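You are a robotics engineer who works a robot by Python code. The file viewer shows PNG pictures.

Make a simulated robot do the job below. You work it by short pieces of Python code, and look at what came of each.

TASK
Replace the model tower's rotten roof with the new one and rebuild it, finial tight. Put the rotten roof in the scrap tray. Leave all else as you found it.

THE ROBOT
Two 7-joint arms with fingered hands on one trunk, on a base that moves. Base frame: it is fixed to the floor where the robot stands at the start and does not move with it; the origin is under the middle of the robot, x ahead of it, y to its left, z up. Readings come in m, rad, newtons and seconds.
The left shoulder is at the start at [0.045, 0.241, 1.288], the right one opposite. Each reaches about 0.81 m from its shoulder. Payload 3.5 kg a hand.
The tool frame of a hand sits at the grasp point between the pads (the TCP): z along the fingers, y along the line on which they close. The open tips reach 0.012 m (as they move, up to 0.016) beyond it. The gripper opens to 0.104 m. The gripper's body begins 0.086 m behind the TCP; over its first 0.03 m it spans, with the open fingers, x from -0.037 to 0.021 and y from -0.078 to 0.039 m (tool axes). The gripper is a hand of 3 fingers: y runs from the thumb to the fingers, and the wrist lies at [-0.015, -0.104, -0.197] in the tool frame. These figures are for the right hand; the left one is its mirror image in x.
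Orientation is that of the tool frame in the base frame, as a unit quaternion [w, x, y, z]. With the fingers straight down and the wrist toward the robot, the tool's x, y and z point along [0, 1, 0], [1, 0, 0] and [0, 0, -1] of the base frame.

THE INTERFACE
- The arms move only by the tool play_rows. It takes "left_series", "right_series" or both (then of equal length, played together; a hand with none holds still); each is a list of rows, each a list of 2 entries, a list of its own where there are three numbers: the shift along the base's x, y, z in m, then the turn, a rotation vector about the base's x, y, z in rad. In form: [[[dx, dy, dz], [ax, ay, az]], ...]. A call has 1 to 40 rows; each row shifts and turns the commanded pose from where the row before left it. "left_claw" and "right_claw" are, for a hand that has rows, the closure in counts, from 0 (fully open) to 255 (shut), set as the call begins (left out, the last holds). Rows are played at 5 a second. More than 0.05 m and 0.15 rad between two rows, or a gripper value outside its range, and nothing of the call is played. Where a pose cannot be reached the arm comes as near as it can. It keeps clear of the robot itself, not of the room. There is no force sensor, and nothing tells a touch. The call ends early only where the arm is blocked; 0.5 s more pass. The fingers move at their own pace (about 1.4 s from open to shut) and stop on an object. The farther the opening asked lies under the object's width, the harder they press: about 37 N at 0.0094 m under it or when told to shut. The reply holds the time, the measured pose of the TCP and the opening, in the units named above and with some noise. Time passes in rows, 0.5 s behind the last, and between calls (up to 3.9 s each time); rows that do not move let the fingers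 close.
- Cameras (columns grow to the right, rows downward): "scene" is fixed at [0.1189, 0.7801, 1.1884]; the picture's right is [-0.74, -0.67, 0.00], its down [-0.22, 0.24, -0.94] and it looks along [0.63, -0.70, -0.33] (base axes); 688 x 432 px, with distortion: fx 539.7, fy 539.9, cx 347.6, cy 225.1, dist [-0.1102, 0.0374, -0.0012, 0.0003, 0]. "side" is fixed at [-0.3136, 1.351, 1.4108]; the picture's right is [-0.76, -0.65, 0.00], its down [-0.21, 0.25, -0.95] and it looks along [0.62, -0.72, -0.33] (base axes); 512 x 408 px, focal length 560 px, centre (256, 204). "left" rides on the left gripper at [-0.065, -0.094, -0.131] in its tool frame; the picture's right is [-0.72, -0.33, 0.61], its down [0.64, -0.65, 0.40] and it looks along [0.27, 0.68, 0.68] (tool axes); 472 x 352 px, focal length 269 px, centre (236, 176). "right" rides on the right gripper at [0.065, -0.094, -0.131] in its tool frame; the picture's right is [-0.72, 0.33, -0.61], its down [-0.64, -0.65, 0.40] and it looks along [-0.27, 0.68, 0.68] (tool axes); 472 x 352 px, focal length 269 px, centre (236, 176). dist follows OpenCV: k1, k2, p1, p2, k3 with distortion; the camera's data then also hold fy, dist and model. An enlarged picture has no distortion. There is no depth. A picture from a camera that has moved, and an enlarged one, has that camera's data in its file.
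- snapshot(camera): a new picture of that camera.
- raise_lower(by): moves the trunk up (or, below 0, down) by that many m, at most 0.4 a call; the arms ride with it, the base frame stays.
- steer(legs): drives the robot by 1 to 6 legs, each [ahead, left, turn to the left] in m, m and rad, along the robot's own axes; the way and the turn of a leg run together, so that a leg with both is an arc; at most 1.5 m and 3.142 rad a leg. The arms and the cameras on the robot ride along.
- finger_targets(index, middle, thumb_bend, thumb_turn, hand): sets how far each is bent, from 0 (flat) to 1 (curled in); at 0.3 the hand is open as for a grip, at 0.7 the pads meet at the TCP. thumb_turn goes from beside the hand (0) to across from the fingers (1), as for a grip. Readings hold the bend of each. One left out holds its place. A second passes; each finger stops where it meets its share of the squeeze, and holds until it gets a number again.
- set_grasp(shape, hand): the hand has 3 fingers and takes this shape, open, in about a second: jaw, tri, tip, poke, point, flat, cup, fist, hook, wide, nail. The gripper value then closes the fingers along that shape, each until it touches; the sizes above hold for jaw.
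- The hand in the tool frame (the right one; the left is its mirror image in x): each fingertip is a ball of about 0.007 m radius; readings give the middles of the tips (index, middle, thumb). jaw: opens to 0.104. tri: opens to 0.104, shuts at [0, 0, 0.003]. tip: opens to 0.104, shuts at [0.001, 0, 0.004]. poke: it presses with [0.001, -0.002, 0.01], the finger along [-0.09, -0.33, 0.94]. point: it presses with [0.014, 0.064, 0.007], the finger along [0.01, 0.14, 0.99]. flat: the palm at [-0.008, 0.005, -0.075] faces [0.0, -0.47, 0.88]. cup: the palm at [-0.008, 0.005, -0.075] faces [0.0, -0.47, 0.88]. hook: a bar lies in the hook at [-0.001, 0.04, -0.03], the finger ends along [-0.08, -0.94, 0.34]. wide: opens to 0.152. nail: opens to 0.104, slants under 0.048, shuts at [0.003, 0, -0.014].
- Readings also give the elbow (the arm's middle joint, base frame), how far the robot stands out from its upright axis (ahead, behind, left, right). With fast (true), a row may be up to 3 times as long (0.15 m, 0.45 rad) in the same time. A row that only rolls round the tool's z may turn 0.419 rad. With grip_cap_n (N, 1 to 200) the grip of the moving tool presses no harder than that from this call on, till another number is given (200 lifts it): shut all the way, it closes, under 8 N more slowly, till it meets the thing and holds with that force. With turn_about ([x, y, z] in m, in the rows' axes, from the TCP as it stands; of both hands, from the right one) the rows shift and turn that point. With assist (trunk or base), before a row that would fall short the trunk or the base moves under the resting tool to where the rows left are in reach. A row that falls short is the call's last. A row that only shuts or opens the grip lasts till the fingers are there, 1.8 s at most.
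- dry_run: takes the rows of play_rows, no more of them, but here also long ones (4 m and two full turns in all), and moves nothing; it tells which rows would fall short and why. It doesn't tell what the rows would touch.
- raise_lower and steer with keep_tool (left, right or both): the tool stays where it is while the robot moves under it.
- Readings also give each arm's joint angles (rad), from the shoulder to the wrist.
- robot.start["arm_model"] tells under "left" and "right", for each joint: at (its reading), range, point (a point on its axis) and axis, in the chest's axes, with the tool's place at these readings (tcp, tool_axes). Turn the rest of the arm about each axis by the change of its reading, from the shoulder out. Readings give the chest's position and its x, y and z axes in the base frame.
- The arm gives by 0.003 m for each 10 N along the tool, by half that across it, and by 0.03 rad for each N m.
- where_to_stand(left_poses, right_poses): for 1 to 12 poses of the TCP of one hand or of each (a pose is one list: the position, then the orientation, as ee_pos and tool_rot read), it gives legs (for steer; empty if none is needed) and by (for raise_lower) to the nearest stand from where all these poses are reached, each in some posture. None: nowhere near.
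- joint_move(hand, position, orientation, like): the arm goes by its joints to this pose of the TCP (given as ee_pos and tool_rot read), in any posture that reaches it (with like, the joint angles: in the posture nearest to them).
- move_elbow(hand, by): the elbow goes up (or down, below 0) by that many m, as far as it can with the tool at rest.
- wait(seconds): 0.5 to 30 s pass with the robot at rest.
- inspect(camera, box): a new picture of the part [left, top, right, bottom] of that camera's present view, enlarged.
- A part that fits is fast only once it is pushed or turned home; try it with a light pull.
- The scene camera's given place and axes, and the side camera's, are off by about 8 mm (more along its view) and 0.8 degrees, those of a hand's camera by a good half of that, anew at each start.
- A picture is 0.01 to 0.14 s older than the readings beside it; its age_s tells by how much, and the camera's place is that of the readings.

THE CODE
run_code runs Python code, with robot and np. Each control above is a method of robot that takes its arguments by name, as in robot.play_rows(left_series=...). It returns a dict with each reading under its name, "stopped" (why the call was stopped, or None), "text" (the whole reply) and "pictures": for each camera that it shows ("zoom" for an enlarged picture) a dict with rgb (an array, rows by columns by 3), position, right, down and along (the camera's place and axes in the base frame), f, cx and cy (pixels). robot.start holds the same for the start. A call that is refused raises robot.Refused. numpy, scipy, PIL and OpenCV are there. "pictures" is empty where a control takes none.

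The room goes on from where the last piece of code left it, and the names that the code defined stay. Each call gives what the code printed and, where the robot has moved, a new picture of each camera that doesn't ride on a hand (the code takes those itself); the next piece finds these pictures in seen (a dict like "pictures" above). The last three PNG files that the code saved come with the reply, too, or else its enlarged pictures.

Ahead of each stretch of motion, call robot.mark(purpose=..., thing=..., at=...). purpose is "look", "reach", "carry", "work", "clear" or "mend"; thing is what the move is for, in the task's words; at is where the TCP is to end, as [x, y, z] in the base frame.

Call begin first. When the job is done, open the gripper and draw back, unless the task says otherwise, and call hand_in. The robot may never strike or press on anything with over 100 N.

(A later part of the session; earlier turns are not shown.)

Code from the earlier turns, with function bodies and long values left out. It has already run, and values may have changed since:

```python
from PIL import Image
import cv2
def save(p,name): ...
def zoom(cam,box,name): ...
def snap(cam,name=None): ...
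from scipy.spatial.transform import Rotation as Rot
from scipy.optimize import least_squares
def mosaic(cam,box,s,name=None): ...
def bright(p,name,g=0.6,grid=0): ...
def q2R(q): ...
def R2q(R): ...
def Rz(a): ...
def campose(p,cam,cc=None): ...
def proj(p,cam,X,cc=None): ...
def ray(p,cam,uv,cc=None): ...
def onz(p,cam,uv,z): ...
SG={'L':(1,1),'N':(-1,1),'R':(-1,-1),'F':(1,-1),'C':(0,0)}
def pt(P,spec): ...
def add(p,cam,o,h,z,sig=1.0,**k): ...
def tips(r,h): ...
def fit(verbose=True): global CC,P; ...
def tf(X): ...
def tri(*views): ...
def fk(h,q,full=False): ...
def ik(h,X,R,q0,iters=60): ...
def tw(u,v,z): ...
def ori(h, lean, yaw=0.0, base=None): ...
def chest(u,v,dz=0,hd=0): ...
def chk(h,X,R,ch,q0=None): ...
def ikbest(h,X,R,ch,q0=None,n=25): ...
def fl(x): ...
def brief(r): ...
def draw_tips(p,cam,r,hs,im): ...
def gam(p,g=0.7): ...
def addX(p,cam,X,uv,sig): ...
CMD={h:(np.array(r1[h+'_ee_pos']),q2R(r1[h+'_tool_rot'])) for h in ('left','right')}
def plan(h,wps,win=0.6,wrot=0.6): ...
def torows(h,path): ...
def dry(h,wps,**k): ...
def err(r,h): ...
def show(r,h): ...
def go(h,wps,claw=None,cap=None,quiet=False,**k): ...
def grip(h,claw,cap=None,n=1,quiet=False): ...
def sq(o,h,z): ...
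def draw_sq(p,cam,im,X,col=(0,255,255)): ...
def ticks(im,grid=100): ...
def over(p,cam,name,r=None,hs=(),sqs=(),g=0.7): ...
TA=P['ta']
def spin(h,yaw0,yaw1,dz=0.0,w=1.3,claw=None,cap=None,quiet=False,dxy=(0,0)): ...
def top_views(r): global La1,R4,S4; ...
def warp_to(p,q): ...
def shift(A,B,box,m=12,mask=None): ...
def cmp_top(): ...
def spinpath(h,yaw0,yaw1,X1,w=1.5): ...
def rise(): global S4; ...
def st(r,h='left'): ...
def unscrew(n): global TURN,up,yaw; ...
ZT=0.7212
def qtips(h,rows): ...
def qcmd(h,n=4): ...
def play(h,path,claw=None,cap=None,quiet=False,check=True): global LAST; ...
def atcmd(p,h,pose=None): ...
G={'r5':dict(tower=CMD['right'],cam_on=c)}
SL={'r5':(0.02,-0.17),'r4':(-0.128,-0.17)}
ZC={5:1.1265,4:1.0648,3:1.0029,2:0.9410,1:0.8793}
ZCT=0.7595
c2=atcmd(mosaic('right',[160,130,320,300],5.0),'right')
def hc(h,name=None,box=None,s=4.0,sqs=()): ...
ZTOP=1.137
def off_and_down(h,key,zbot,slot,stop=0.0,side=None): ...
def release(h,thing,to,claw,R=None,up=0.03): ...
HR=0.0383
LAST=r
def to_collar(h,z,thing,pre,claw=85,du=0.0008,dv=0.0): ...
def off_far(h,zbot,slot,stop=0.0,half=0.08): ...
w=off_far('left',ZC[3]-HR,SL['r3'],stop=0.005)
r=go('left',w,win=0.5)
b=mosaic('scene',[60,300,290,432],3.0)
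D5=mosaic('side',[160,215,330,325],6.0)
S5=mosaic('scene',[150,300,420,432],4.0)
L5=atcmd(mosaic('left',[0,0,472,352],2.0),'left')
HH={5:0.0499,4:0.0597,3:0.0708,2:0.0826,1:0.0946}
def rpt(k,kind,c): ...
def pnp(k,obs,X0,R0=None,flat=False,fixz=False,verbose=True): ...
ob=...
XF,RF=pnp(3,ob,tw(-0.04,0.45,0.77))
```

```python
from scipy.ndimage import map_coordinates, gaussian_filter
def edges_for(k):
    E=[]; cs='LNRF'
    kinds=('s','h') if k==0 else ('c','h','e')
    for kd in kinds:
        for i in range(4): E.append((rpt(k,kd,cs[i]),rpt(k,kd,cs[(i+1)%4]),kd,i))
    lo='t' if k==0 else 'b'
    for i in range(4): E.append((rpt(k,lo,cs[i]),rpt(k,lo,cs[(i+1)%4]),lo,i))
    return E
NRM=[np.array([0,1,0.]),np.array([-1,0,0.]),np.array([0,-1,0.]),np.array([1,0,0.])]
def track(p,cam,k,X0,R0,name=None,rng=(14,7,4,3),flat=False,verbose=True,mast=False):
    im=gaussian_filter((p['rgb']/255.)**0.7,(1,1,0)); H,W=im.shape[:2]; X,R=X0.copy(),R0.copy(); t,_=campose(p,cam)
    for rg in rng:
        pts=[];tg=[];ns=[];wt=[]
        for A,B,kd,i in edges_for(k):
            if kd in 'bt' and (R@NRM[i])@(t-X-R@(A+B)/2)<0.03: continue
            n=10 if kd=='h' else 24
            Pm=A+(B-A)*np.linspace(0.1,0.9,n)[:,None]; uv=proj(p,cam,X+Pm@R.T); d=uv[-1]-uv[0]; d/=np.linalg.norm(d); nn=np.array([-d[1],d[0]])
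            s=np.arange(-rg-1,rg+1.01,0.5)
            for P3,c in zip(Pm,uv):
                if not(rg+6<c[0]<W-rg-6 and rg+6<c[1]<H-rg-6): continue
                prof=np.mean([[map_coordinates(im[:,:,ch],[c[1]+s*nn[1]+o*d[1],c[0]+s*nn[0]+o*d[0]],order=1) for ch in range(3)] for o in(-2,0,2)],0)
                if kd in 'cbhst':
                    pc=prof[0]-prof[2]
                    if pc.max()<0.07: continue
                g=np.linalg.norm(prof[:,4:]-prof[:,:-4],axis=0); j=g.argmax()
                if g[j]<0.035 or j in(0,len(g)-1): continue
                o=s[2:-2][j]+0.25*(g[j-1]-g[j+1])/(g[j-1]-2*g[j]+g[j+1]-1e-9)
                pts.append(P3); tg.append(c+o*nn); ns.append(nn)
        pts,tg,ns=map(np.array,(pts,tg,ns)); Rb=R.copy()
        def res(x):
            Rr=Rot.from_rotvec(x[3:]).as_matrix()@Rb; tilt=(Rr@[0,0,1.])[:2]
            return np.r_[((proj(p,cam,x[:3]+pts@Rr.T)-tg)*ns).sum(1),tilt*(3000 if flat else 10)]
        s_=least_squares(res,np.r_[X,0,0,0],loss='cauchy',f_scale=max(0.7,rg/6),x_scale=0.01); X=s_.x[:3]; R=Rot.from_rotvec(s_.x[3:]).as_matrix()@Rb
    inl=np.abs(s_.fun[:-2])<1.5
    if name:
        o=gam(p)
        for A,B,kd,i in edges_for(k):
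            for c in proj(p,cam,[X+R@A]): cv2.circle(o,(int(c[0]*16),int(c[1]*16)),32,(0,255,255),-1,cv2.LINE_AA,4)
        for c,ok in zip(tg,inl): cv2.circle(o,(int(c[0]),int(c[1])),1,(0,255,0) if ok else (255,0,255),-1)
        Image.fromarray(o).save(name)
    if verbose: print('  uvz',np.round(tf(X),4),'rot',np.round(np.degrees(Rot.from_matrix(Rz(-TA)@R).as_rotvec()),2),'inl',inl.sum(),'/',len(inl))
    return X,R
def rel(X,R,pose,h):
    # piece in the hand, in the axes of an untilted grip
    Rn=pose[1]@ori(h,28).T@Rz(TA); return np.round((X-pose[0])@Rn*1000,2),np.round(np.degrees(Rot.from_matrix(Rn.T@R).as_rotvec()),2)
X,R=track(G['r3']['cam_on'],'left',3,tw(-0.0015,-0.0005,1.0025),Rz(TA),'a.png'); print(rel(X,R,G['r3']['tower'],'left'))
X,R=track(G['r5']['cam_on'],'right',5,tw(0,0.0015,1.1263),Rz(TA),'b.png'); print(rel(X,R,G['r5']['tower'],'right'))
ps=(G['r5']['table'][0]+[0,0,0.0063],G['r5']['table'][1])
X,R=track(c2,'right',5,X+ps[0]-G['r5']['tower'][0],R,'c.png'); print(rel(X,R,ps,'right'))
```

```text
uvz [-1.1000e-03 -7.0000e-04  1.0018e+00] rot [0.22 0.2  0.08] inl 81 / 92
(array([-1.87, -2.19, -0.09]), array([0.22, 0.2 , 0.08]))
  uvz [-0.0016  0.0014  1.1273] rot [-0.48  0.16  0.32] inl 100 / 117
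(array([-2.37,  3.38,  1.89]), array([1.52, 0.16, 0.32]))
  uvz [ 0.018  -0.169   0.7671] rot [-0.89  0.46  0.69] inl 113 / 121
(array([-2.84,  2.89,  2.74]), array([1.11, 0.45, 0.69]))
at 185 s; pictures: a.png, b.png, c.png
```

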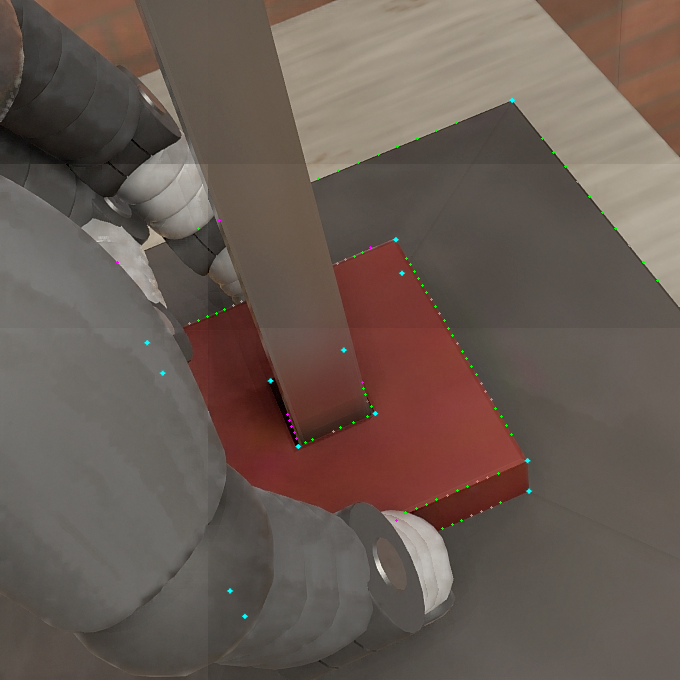

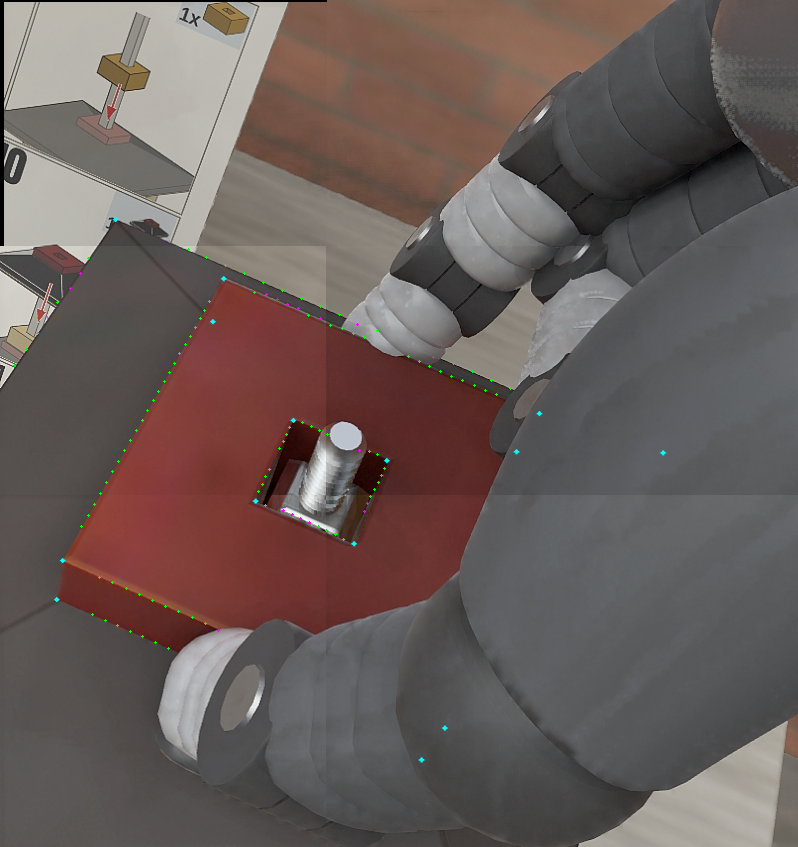

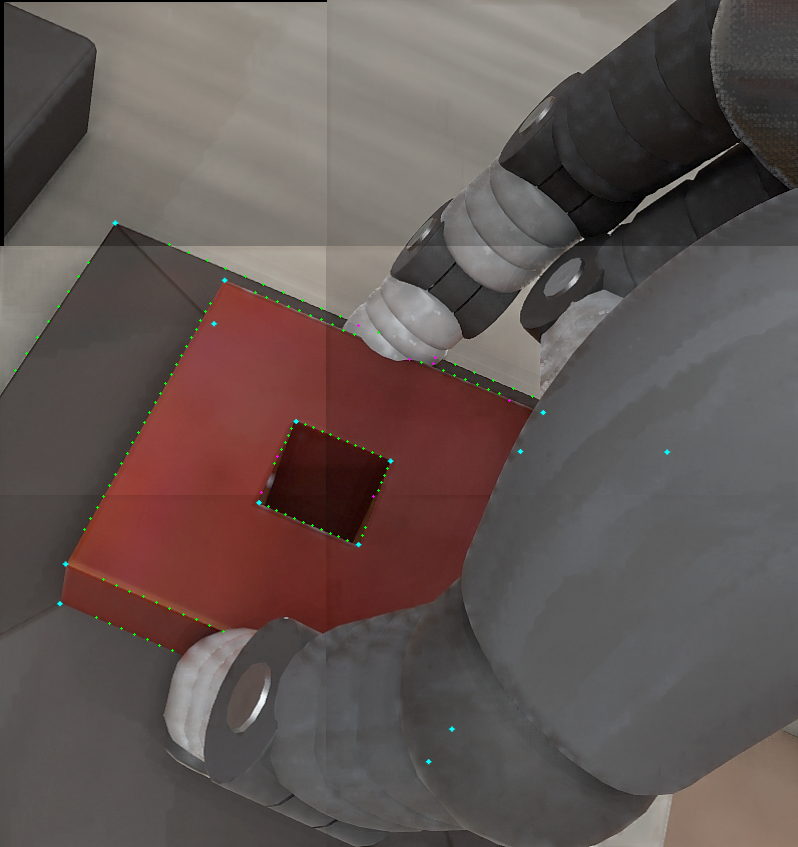

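```python
XF=XF+Rz(TA)@np.array([0.0005,0,0]); Rg=RF@Rz(-TA)@ori('left',28); nF=RF[:,2]
Xg=XF+RF@np.array([0.0015,0.002,-0.0012])
robot.mark(purpose='mend',thing='third roof',at=fl(Xg))
r=go('left',[(CMD['left'][0]+[0,0,0.035],None,0.08),(Xg+nF*0.035,Rg,0.12),(Xg+nF*0.01,None,0.08),(Xg,None,0.04)],claw=85,win=0.5)
r=grip('left',255,cap=20)
def inhand(h,k,name=None,guess=None,verbose=True):
    p=hc(h); Xc,Rc=CMD[h]; Rn=Rc@ori(h,28).T@Rz(TA)
    g=guess if guess is not None else IH.get(h)
    X,R=track(p,h,k,Xc+Rn@(np.array(g[0])/1000),Rn@Rot.from_rotvec(np.radians(g[1])).as_matrix(),name,verbose=False)
    IH[h]=rel(X,R,CMD[h],h); IH['X'],IH['R'],IH['p']=X,R,p
    if verbose: print('   in hand',IH[h],'world',np.round(tf(X),4),np.round(np.degrees(Rot.from_matrix(Rz(-TA)@R).as_rotvec()),1),'t',LAST['time'])
    return p
IH={}
E1=inhand('left',3,'a.png',([-2,-2,1],[0,0,0]))
r=go('left',[(Xg+[0,0,0.022],None,0.05)],win=0.4)
E2=inhand('left',3,'b.png')
LAST=robot.wait(seconds=4); show(LAST,'left')
E3=inhand('left',3,'c.png')
```

```text
t 187.4 left stopped None uvz [-0.0342  0.4667  0.7655] err mm [-0.7 -0.7 -0.1] mrad [-0. -1.  1.] w 0.0713 
   tips [[-0.0008, 0.0424, 0.0035], [0.0073, -0.0034, -0.047], [-0.0003, -0.0431, 0.0033]] 
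   tips uvz [[0.0047, 0.4495, 0.7633], [-0.0261, 0.4988, 0.7998], [-0.0753, 0.4797, 0.7628]] 
   q [0.339, 0.962, -0.405, 1.063, 2.044, -1.061, -0.803] elbow [-0.33  0.54  1.03]
t 189.2 left stopped None uvz [-0.0318  0.4678  0.7665] err mm [1.6 0.3 0.9] mrad [ 0. -3. -1.] w 0.0427 
   tips [[0.0, 0.0258, 0.0041], [0.0073, -0.0034, -0.047], [-0.0007, -0.0344, 0.0029]] 
   tips uvz [[-0.0084, 0.4566, 0.7633], [-0.0238, 0.4998, 0.8009], [-0.0648, 0.4777, 0.7643]] 
   q [0.337, 0.963, -0.403, 1.065, 2.046, -1.059, -0.803] elbow [-0.33  0.54  1.04]
   in hand (array([-3.77, -2.23,  1.73]), array([ 0.87,  0.78, -0.05])) world [-0.0377  0.4669  0.7676] [ -5.9   1.6 -20.4] t 189.2
t 190.7 left stopped None uvz [-0.0325  0.4674  0.7886] err mm [ 0.9 -0.   1. ] mrad [ 1. -1. -2.] w 0.0389 
   tips [[0.0008, 0.0254, 0.0033], [0.008, -0.0023, -0.0594], [0.0003, -0.0338, 0.0028]] 
   tips uvz [[-0.0091, 0.4574, 0.7855], [-0.0207, 0.5062, 0.8327], [-0.0646, 0.4779, 0.786]] 
   q [0.304, 1.021, -0.382, 1.157, 2.054, -1.049, -0.738] elbow [-0.34  0.55  1.05]
   in hand (array([-2.44, -2.58,  0.5 ]), array([ 2.37,  0.64, -0.15])) world [-0.0366  0.4659  0.7884] [ -4.5   1.2 -20.5] t 190.7
t 194.7 left stopped None uvz [-0.0324  0.4673  0.7885] err mm [ 1.  -0.2  0.9] mrad [ 1. -1. -2.] w 0.0371 
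   tips [[0.0012, 0.0248, 0.0044], [0.008, -0.0023, -0.0594], [0.0014, -0.0321, 0.0033]] 
   tips uvz [[-0.0097, 0.4572, 0.7843], [-0.0206, 0.5061, 0.8326], [-0.0628, 0.4778, 0.7849]] 
   q [0.304, 1.019, -0.382, 1.157, 2.054, -1.049, -0.738] elbow [-0.34  0.55  1.05]
   in hand (array([-2.26, -2.01,  0.03]), array([3.38, 0.79, 0.37])) world [-0.0363  0.4663  0.7879] [ -3.4   1.2 -20. ] t 194.7
at 195 s; pictures: scene, side, a.png, b.png, c.png
```

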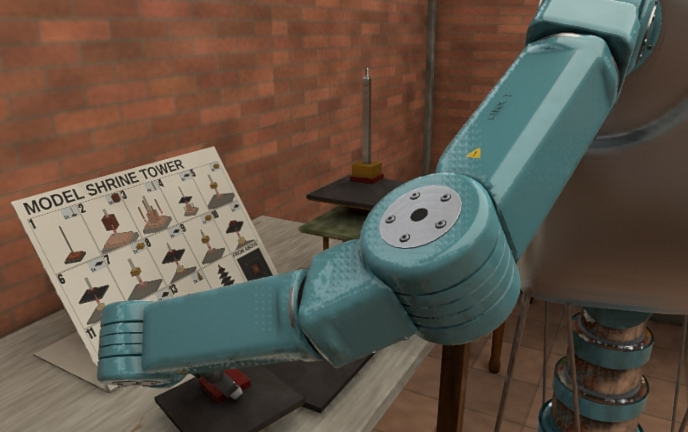

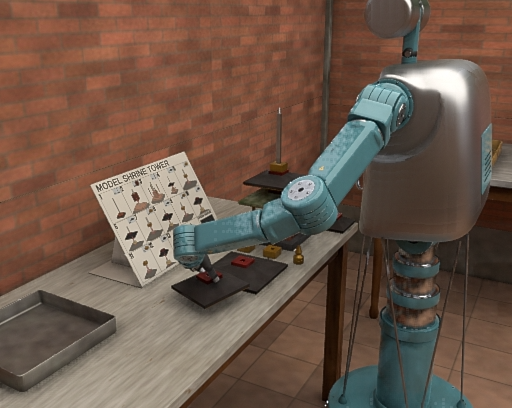

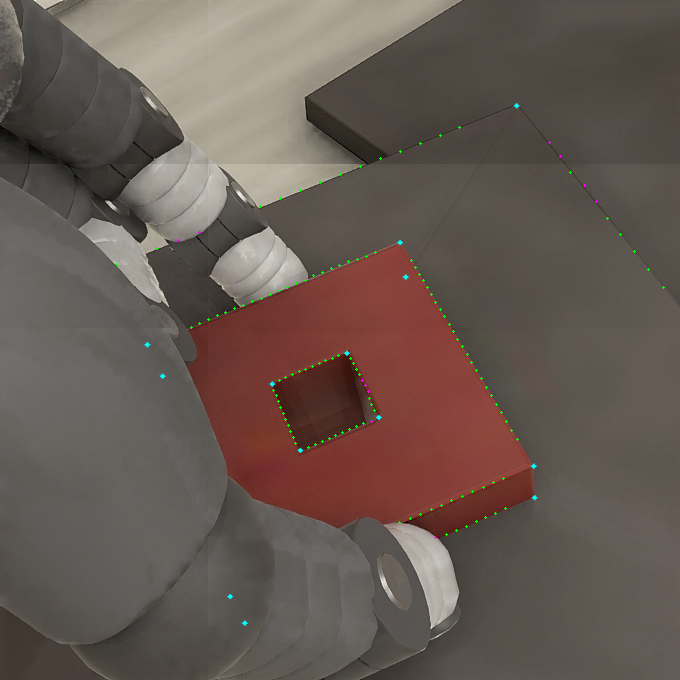

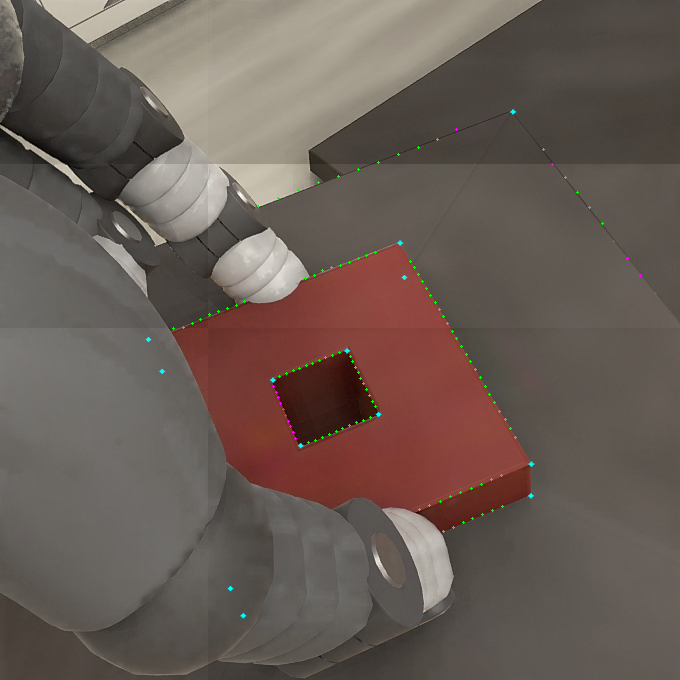

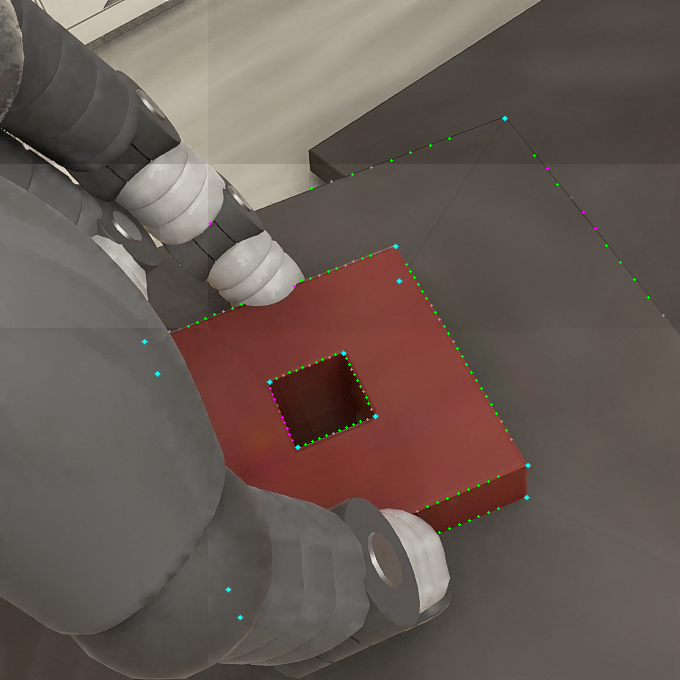

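```python
def feat(p):
    g=gaussian_filter((p['rgb']/255.)**0.7,(1,1,0)); return (g*255).astype(np.uint8)
def sh(pa,pb):
    A,B=feat(pa),feat(pb)
    return dict(hole=shift(A,B,(255,335,395,465)).tolist(),capF=shift(A,B,(360,225,440,300)).tolist(),capR=shift(A,B,(480,430,560,520)).tolist(),index=shift(A,B,(130,140,270,265)).tolist(),thumb=shift(A,B,(340,500,415,620)).tolist())
print(sh(E2,E3))
LAST=robot.wait(seconds=4); print(st(LAST))
E4=inhand('left',3,'a.png'); print(sh(E3,E4))
Xc,Rc=CMD['left']; X=IH['X']; print('px per mm down',proj(E4,'left',X-[0,0,0.001])-proj(E4,'left',X),'per mm +u',proj(E4,'left',X+IH['R'][:,0]*0.001)-proj(E4,'left',X))
```

```text
{'hole': [-3.51, 2.03, 1.0], 'capF': [-4.08, 3.08, 0.99], 'capR': [-3.87, 1.68, 1.0], 'index': [-2.93, 2.33, 0.94], 'thumb': [-3.11, 1.03, 0.99]}
([1.0, -0.2, 0.9], [1.0, -1.0, -2.0], 0.0371, [[1.2, 24.8, 4.4], [8.0, -2.3, -59.4], [1.4, -32.1, 3.3]])
   in hand (array([-2.28, -2.01,  0.06]), array([3.38, 0.8 , 0.38])) world [-0.0363  0.4664  0.7879] [ -3.4   1.2 -20. ] t 198.7
{'hole': [-0.01, 0.01, 1.0], 'capF': [-0.01, 0.01, 1.0], 'capR': [-0.04, -0.01, 1.0], 'index': [0.08, -0.01, 0.99], 'thumb': [-0.0, 0.0, 1.0]}
px per mm down [[0.33642587 3.43788623]] per mm +u [[-2.26055268 -4.83253198]]
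at 199 s; pictures: scene, side, a.png
```

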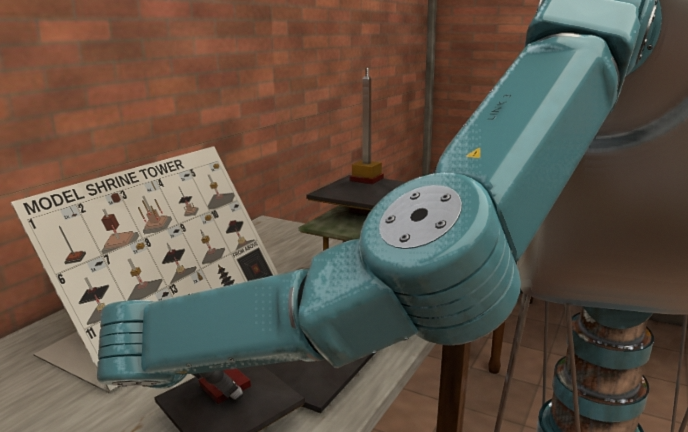

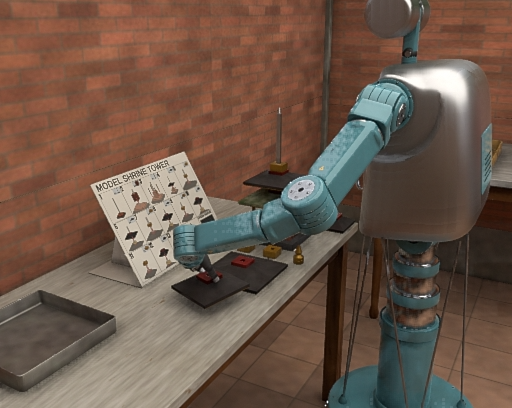

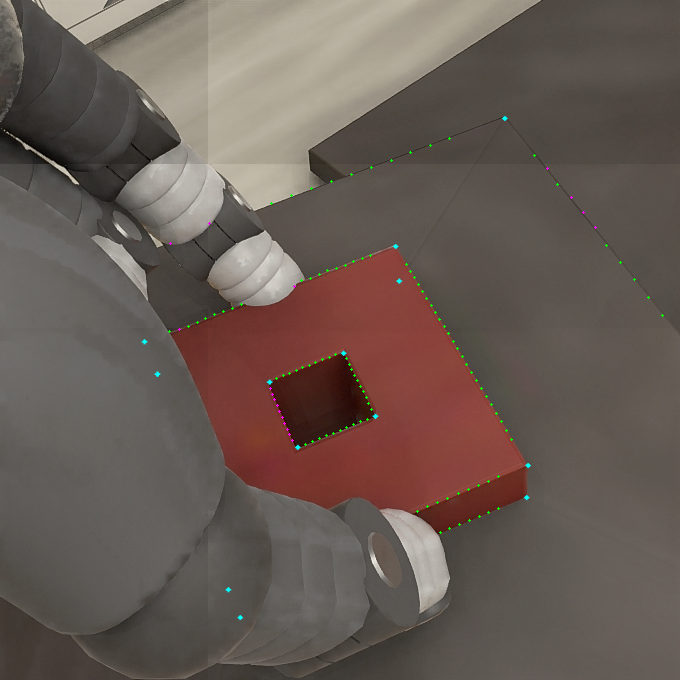

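```python
def tcp_for(h,X,R,ih=None):
    """TCP pose that puts the held piece (top centre X, rotation R) there"""
    g=ih or IH[h]; Rn=R@Rot.from_rotvec(np.radians(g[1])).as_matrix().T
    return X-Rn@(np.array(g[0])/1000), Rn@Rz(-TA)@ori(h,28)
X1,R1_=tcp_for('left',tw(*SL['r3'],ZCT+0.012),Rz(TA))
robot.mark(purpose='mend',thing='third roof',at=fl(X1-[0,0,0.012]))
r=go('left',[(X1+[0,0,0.014],R1_,0.16),(X1,None,0.08)],win=0.5)
E5=inhand('left',3,'a.png'); print(sh(E4,E5))
```

```text
t 200.4 left stopped None uvz [0.0672 0.4839 0.772 ] err mm [ 0.9 -0.1  0.6] mrad [ 2.  2. -2.] w 0.0371 
   tips [[0.0012, 0.0248, 0.0044], [0.008, -0.0023, -0.0594], [0.0007, -0.0312, 0.0029]] 
   tips uvz [[0.0921, 0.4825, 0.7679], [0.0647, 0.5216, 0.8186], [0.0361, 0.4833, 0.7688]] 
   q [0.545, 0.878, -0.497, 0.956, 1.868, -0.798, -0.492] elbow [-0.29  0.52  1.03]
   in hand (array([-2.74, -1.64,  0.89]), array([2.68, 0.86, 0.27])) world [0.0635 0.4824 0.7723] [-0.7  0.1 -0.1] t 200.4
{'hole': [-1.26, 0.15, 0.94], 'capF': [-0.36, 0.14, 0.99], 'capR': [-0.74, 0.98, 0.96], 'index': [-0.3, 0.01, 0.89], 'thumb': [-0.54, 0.54, 0.97]}
at 200 s; pictures: scene, side, a.png
```

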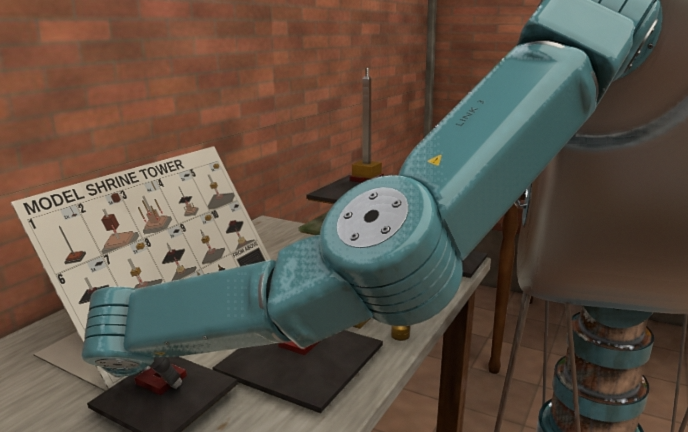

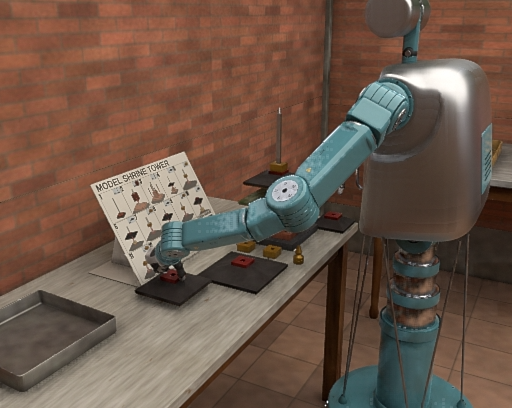

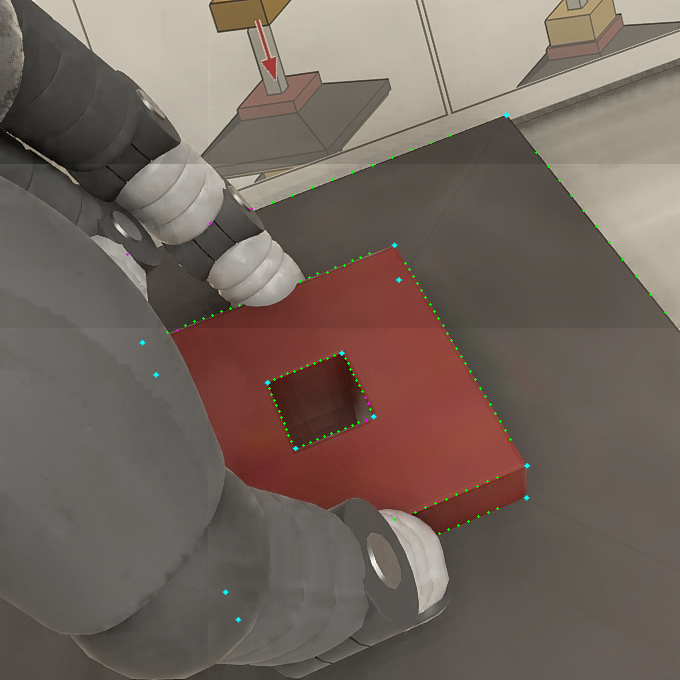

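```python
b=mosaic('scene',[115,345,229,417],6.0); Image.fromarray(over(b,'scene',None,LAST,['left'],[],0.6)).resize((1376,864),Image.BICUBIC).save('a.png')
p=atcmd(mosaic('left',[205,175,290,285],6.0),'left'); Image.fromarray(gam(p,0.6)).resize((p['rgb'].shape[1]*3//2,p['rgb'].shape[0]*3//2),Image.BICUBIC).save('b.png')
```

```text
at 200 s; pictures: a.png, b.png
```

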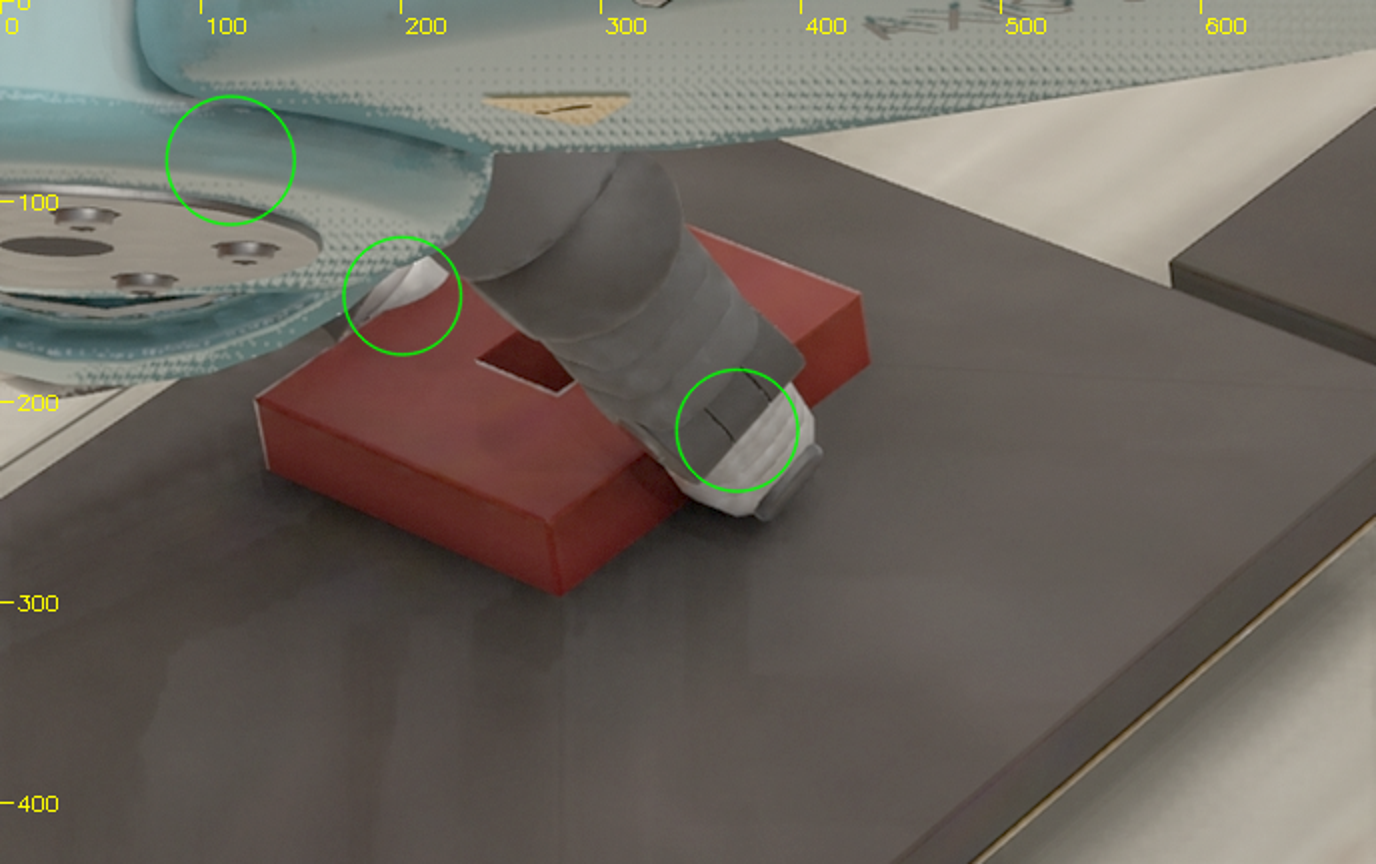

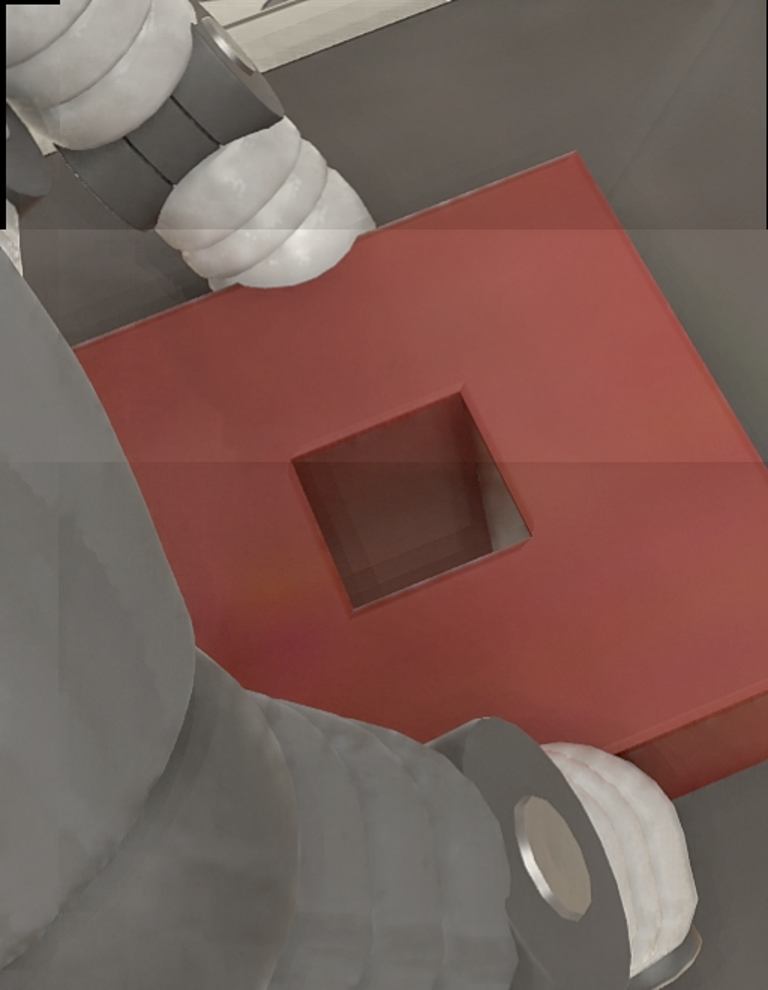

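```python
REF_L=E5; IHREF_L=IH['left']
r=go('left',[(X1-[0,0,0.0124],None,0.025)],win=0.3); G['r3']['table']=CMD['left']
release('left','third roof',tw(0.03,0.46,0.84),85,R=ori('left',28))
p=hc('left',None,[150,130,420,352],3.0); G['r3']['X'],G['r3']['R']=track(p,'left',3,tw(*SL['r3'],ZCT),Rz(TA),'b.png',flat=True)
SL['s2']=(0.125,-0.165)
print(robot.dry_run(right_series=torows('right',[(tw(0.125,-0.167,0.85),ori('right',28)),(tw(0.125,-0.167,0.738),ori('right',28))]))['text'])
zg=ZC[2]+0.018
robot.mark(purpose='reach',thing='second spacer',at=fl(tw(0.0008,-0.003,zg)))
w=[(tw(-0.04,-0.15,0.93),ori('right',28),0.2),(tw(0.0008,-0.07,zg+0.02),None,0.18),(tw(0.0008,-0.02,zg+0.006),None,0.12),(tw(0.0008,-0.002,zg),None,0.06)]
r=go('right',w,claw=95,win=0.5)
r=grip('right',255,cap=12,n=4)
p=inhand('right',0,'a.png',([-2,3,5],[0,0,0])); G['s2']=dict(tower=CMD['right'],cam_on=p,ih=IH['right'])
```

```text
t 201.4 left stopped None uvz [0.0666 0.4835 0.7613] err mm [ 0.3 -0.4  2.3] mrad [ 2.  2. -2.] w 0.0371 
   tips [[0.0012, 0.0248, 0.0044], [0.008, -0.0023, -0.0594], [0.0019, -0.0319, 0.0033]] 
   tips uvz [[0.0914, 0.4821, 0.7572], [0.064, 0.5212, 0.8079], [0.0347, 0.4837, 0.7571]] 
   q [0.557, 0.845, -0.492, 0.899, 1.869, -0.806, -0.538] elbow [-0.28  0.52  1.03]
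  uvz [0.0642 0.4823 0.7597] rot [ 0.46 -0.09 -1.69] inl 118 / 119
every row is in reach
right fingertips at the last pose, as now bent (base frame): [[0.939, -0.115, 0.734], [0.901, -0.156, 0.775], [0.856, -0.133, 0.735]]
t 207.3 right stopped None uvz [ 7.000e-04 -2.700e-03  9.585e-01] err mm [-0.1 -0.7 -0.5] mrad [ 2.  6. -1.] w 0.0677 
   tips [[-0.0005, 0.0406, 0.0036], [-0.0087, -0.0035, -0.0471], [0.0001, -0.0416, 0.0032]] 
   tips uvz [[0.0412, -0.0015, 0.9548], [-0.0027, -0.0326, 0.996], [-0.041, -0.0011, 0.956]] 
   q [0.59, 0.407, -0.576, 2.203, 0.494, -1.517, 1.037] elbow [-0.25 -0.28  0.97]
t 210.1 right stopped None uvz [ 8.000e-04 -2.800e-03  9.585e-01] err mm [ 0.  -0.8 -0.5] mrad [ 2.  6. -1.] w 0.0356 
   tips [[-0.0007, 0.0226, 0.0041], [-0.0088, -0.0037, -0.0578], [0.0003, -0.0282, 0.003]] 
   tips uvz [[0.0234, -0.0015, 0.9544], [-0.0026, -0.0378, 1.0054], [-0.0274, -0.0011, 0.9562]] 
   q [0.59, 0.407, -0.576, 2.203, 0.494, -1.515, 1.037] elbow [-0.25 -0.28  0.97]
   in hand (array([-1.3 ,  4.54,  3.3 ]), array([ 0.22, -1.49, -0.8 ])) world [-5.000e-04  2.500e-03  9.623e-01] [ 0.2 -1.5 -0.8] t 210.1
at 210 s; pictures: scene, side, b.png, a.png
```

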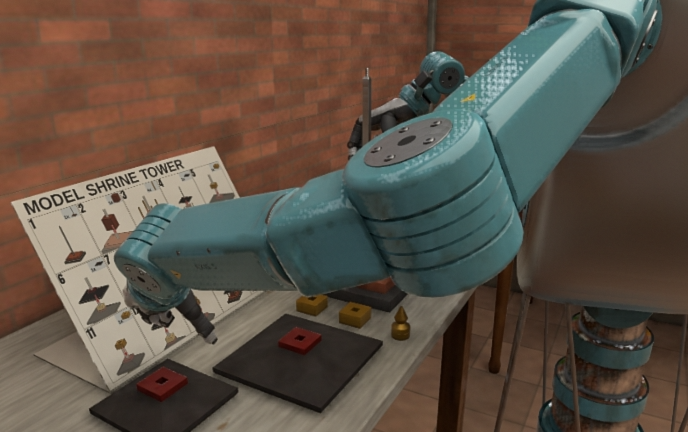

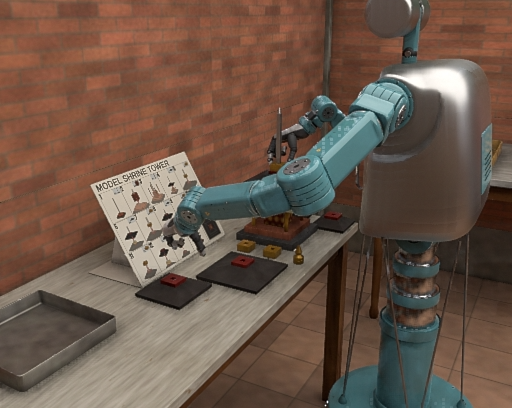

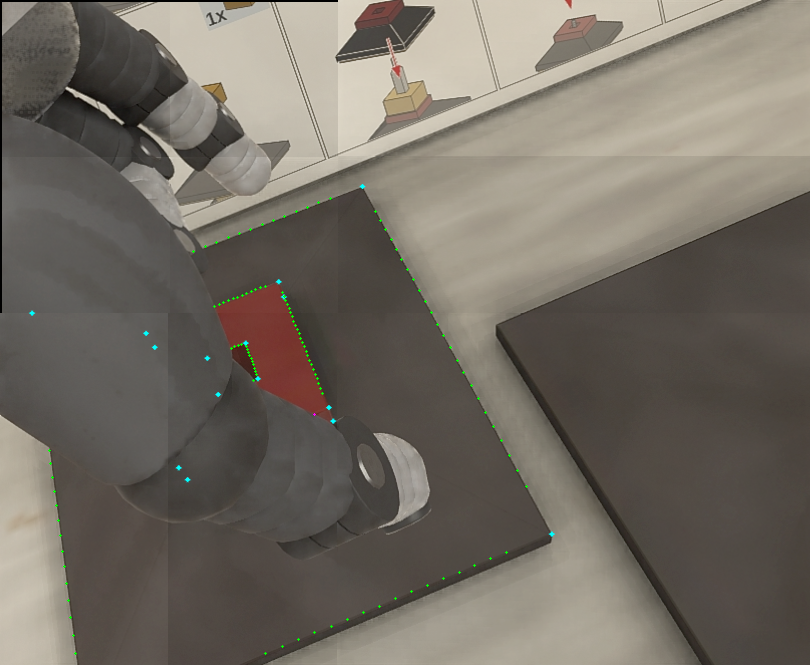

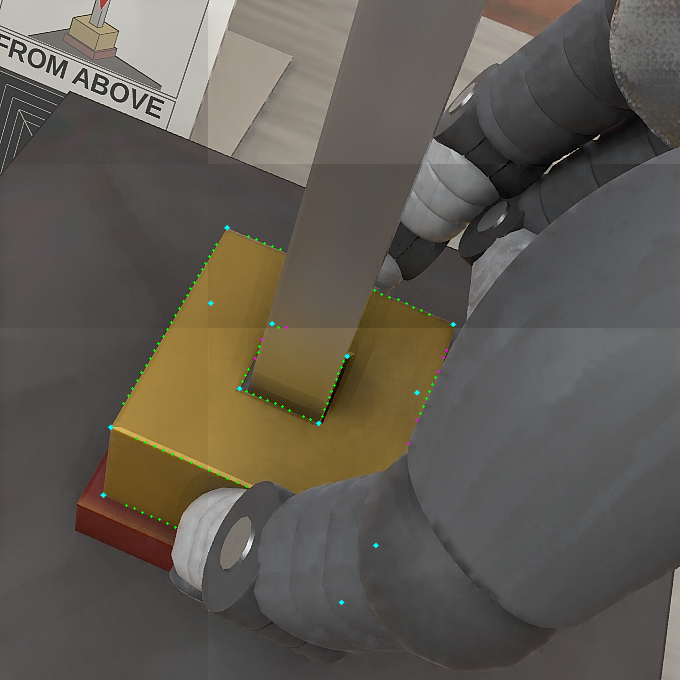

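```python
w=off_and_down('right','s2',ZC[2],SL['s2'],side=-0.168)
robot.mark(purpose='carry',thing='second spacer',at=fl(w[-1][0]))
r=go('right',w,win=0.5); G['s2']['table']=CMD['right']
p=inhand('right',0,'a.png')
```

```text
t 216.7 right stopped None uvz [ 0.1268 -0.1653  0.7426] err mm [1.  1.7 3.7] mrad [1. 0. 0.] w 0.0347 
   tips [[0.0013, 0.0224, 0.004], [-0.0091, -0.0035, -0.0594], [0.0003, -0.0282, 0.003]] 
   tips uvz [[0.1492, -0.1623, 0.7397], [0.1234, -0.2013, 0.7907], [0.0986, -0.1637, 0.7401]] 
   q [0.667, 0.534, -0.665, 1.094, 1.138, -0.627, 0.176] elbow [-0.24 -0.32  0.99]
   in hand (array([-2.81,  4.82,  0.76]), array([0.23, 0.09, 0.39])) world [ 0.123  -0.1622  0.7397] [0.2 0.1 0.4] t 216.7
at 217 s; pictures: scene, side, a.png
```

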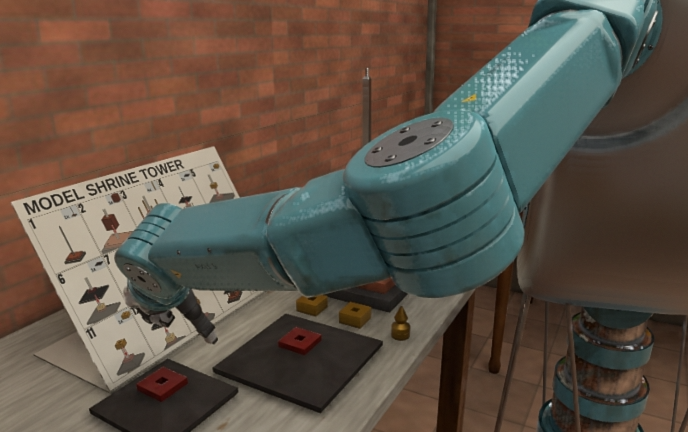

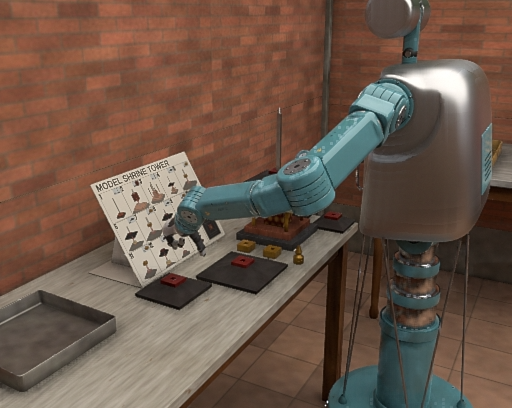

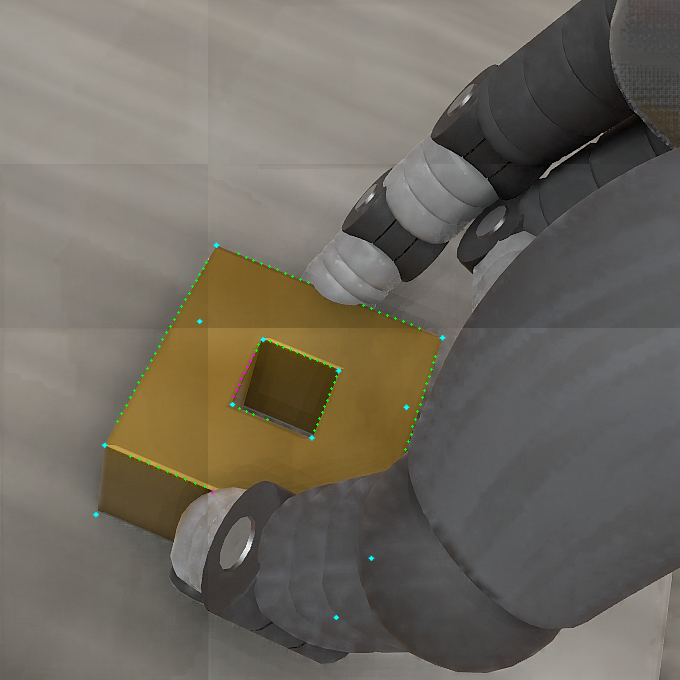

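```python
release('right','second spacer',tw(0.09,-0.175,0.84),100)
p=hc('right',None,[60,130,320,352],3.0); G['s2']['X'],G['s2']['R']=track(p,'right',0,tw(0.124,-0.162,ZT+0.0225),Rz(TA),'b.png',flat=True)
r=to_collar('left',ZC[2]-0.0025,'second roof',[(tw(0.0,0.25,0.93),ori('left',28),0.22)],du=0.0005,dv=-0.0005)
r=grip('left',255,cap=26,n=10)
F0=inhand('left',2,'a.png',([-2.3,-2,1],[0,0,0])); print(sh(REF_L,F0))
G['r2']=dict(tower=CMD['left'],cam_on=F0)
```

```text
uvz [ 0.1238 -0.1639  0.7437] rot [-0.   -0.    0.45] inl 122 / 126
t 223.6 left stopped None uvz [8.000e-04 1.100e-03 9.375e-01] err mm [ 0.3 -0.4 -1. ] mrad [-4.  1.  3.] w 0.0725 
   tips [[0.0006, 0.0421, 0.0041], [0.0087, -0.0036, -0.047], [0.0004, -0.0433, 0.0034]] 
   tips uvz [[0.0429, -0.0001, 0.9336], [-0.0029, 0.031, 0.9748], [-0.0425, -0.0002, 0.9344]] 
   q [0.836, 0.239, -1.016, 1.99, 0.316, -1.452, 1.386] elbow [-0.19  0.35  0.99]
t 226.8 left stopped None uvz [2.900e-03 4.000e-04 9.424e-01] err mm [ 2.4 -1.1  3.9] mrad [ -7. -11.   5.] w 0.0389 
   tips [[0.0009, 0.0247, 0.0042], [0.009, -0.0037, -0.049], [0.0007, -0.0319, 0.0034]] 
   tips uvz [[0.0276, -0.0007, 0.9386], [-0.0014, 0.0316, 0.9812], [-0.029, -0.0008, 0.9387]] 
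   q [0.84, 0.239, -1.014, 1.993, 0.311, -1.449, 1.386] elbow [-0.19  0.35  0.99]
   in hand (array([-2.97, -1.25, -0.52]), array([0.39, 0.84, 0.57])) world [-2.50e-03  2.00e-04  9.38e-01] [0.4 0.8 0.6] t 226.8
{'hole': [-3.86, 12.0, 0.42], 'capF': [-2.2, 2.93, 0.98], 'capR': [-0.14, 3.13, 0.95], 'index': [-1.08, 3.1, 0.7], 'thumb': [5.66, 3.27, 0.96]}
at 227 s; pictures: scene, side, b.png, a.png
```

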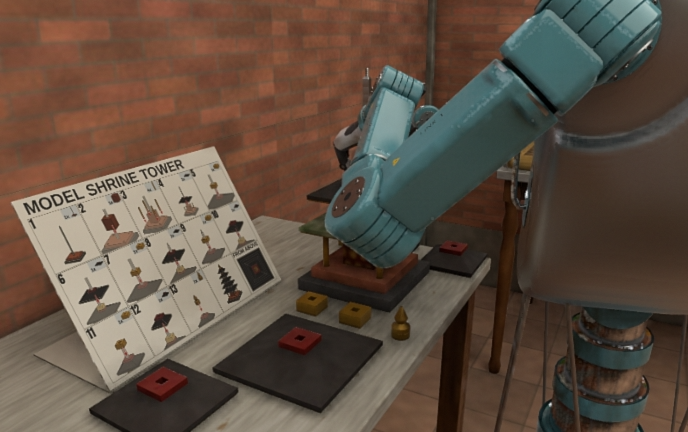

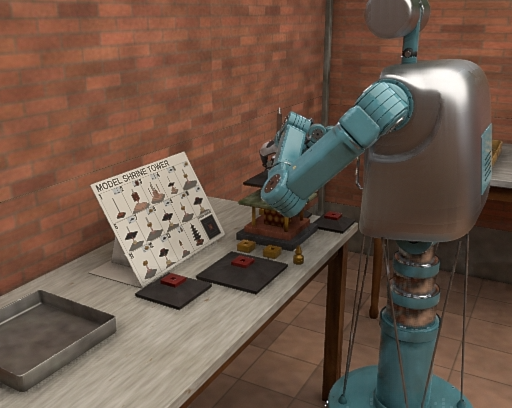

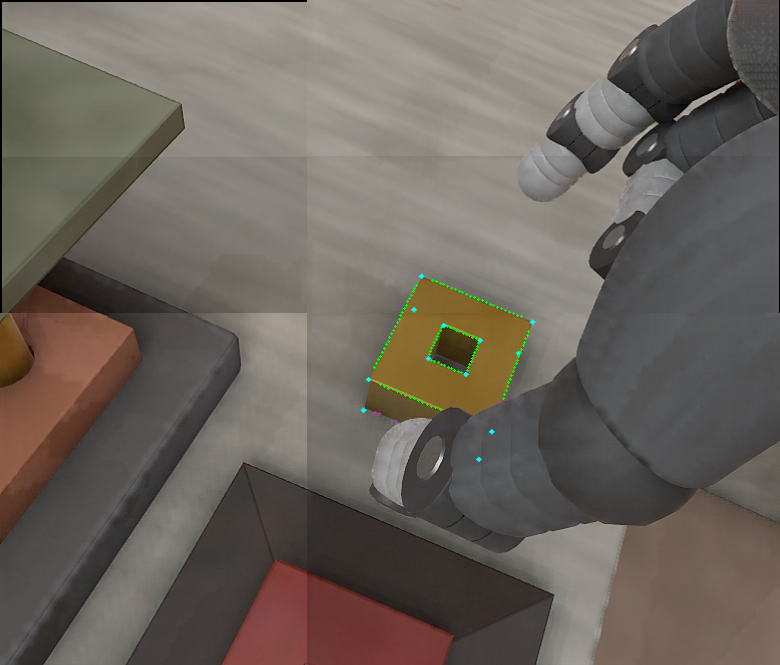

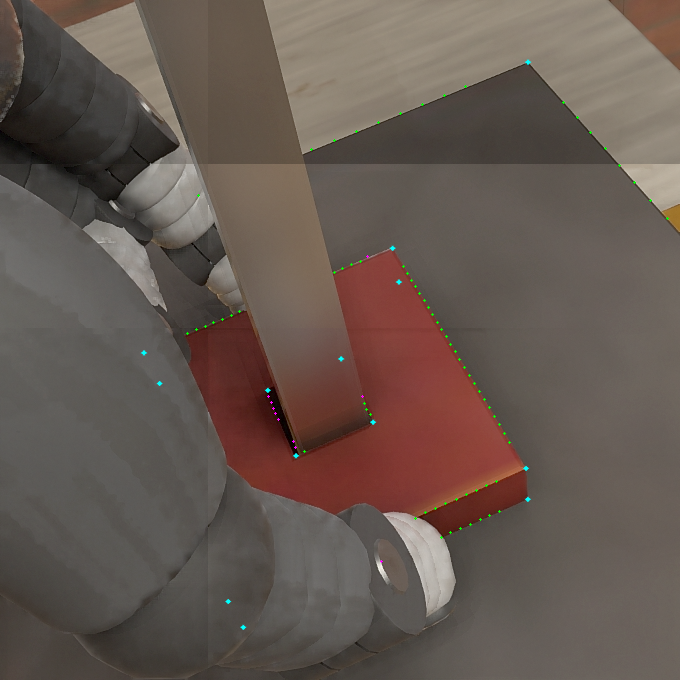

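```python
def slipL(p,ref=None):
    ref=ref or REF_L; A,B=feat(ref),feat(p)
    f=shift(A,B,(365,225,440,300),22); r_=shift(A,B,(480,430,560,520),22); th=shift(A,B,(340,500,415,620),22); ix=shift(A,B,(115,150,200,240),22)
    print('   capF',f,'capR',r_,'thumb',th,'index',ix)
robot.mark(purpose='carry',thing='second roof',at=fl(tw(*SL['r2'],0.76)))
X0=CMD['left'][0].copy()
r=go('left',[(X0+[0,0,0.02],None,0.025)],win=0.4)
F1=inhand('left',2,'a.png'); slipL(F1); slipL(F1,F0)
p=atcmd(mosaic('left',[215,195,293,253],6.0),'left'); Image.fromarray(gam(p,0.55)).resize((944,704),Image.BICUBIC).save('b.png')
```

```text
t 228.2 left stopped None uvz [0.0024 0.0011 0.9576] err mm [ 1.9 -0.4 -0.9] mrad [-3. -0.  5.] w 0.0349 
   tips [[0.0004, 0.0254, 0.0039], [0.0086, -0.0025, -0.0573], [0.0013, -0.0312, 0.0029]] 
   tips uvz [[0.0278, -0.0003, 0.954], [-0.0003, 0.0357, 1.0041], [-0.0288, 0.0007, 0.9544]] 
   q [0.881, 0.234, -1.009, 2.007, 0.351, -1.496, 1.4] elbow [-0.18  0.35  1.  ]
   in hand (array([-2.37, -1.35, -0.77]), array([-0.45,  0.1 , -1.47])) world [-1.900e-03  1.000e-04  9.577e-01] [-0.4  0.1 -1.5] t 228.2
   capF [1.3  0.36 0.98] capR [-3.77  6.02  0.95] thumb [-2.31  0.26  0.96] index [2.71 0.23 0.95]
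   capF [ 3.82 -2.47  0.99] capR [-3.49  2.81  0.99] thumb [-7.79 -3.2   0.95] index [ 3.75 -2.82  0.94]
at 228 s; pictures: scene, side, a.png, b.png
```

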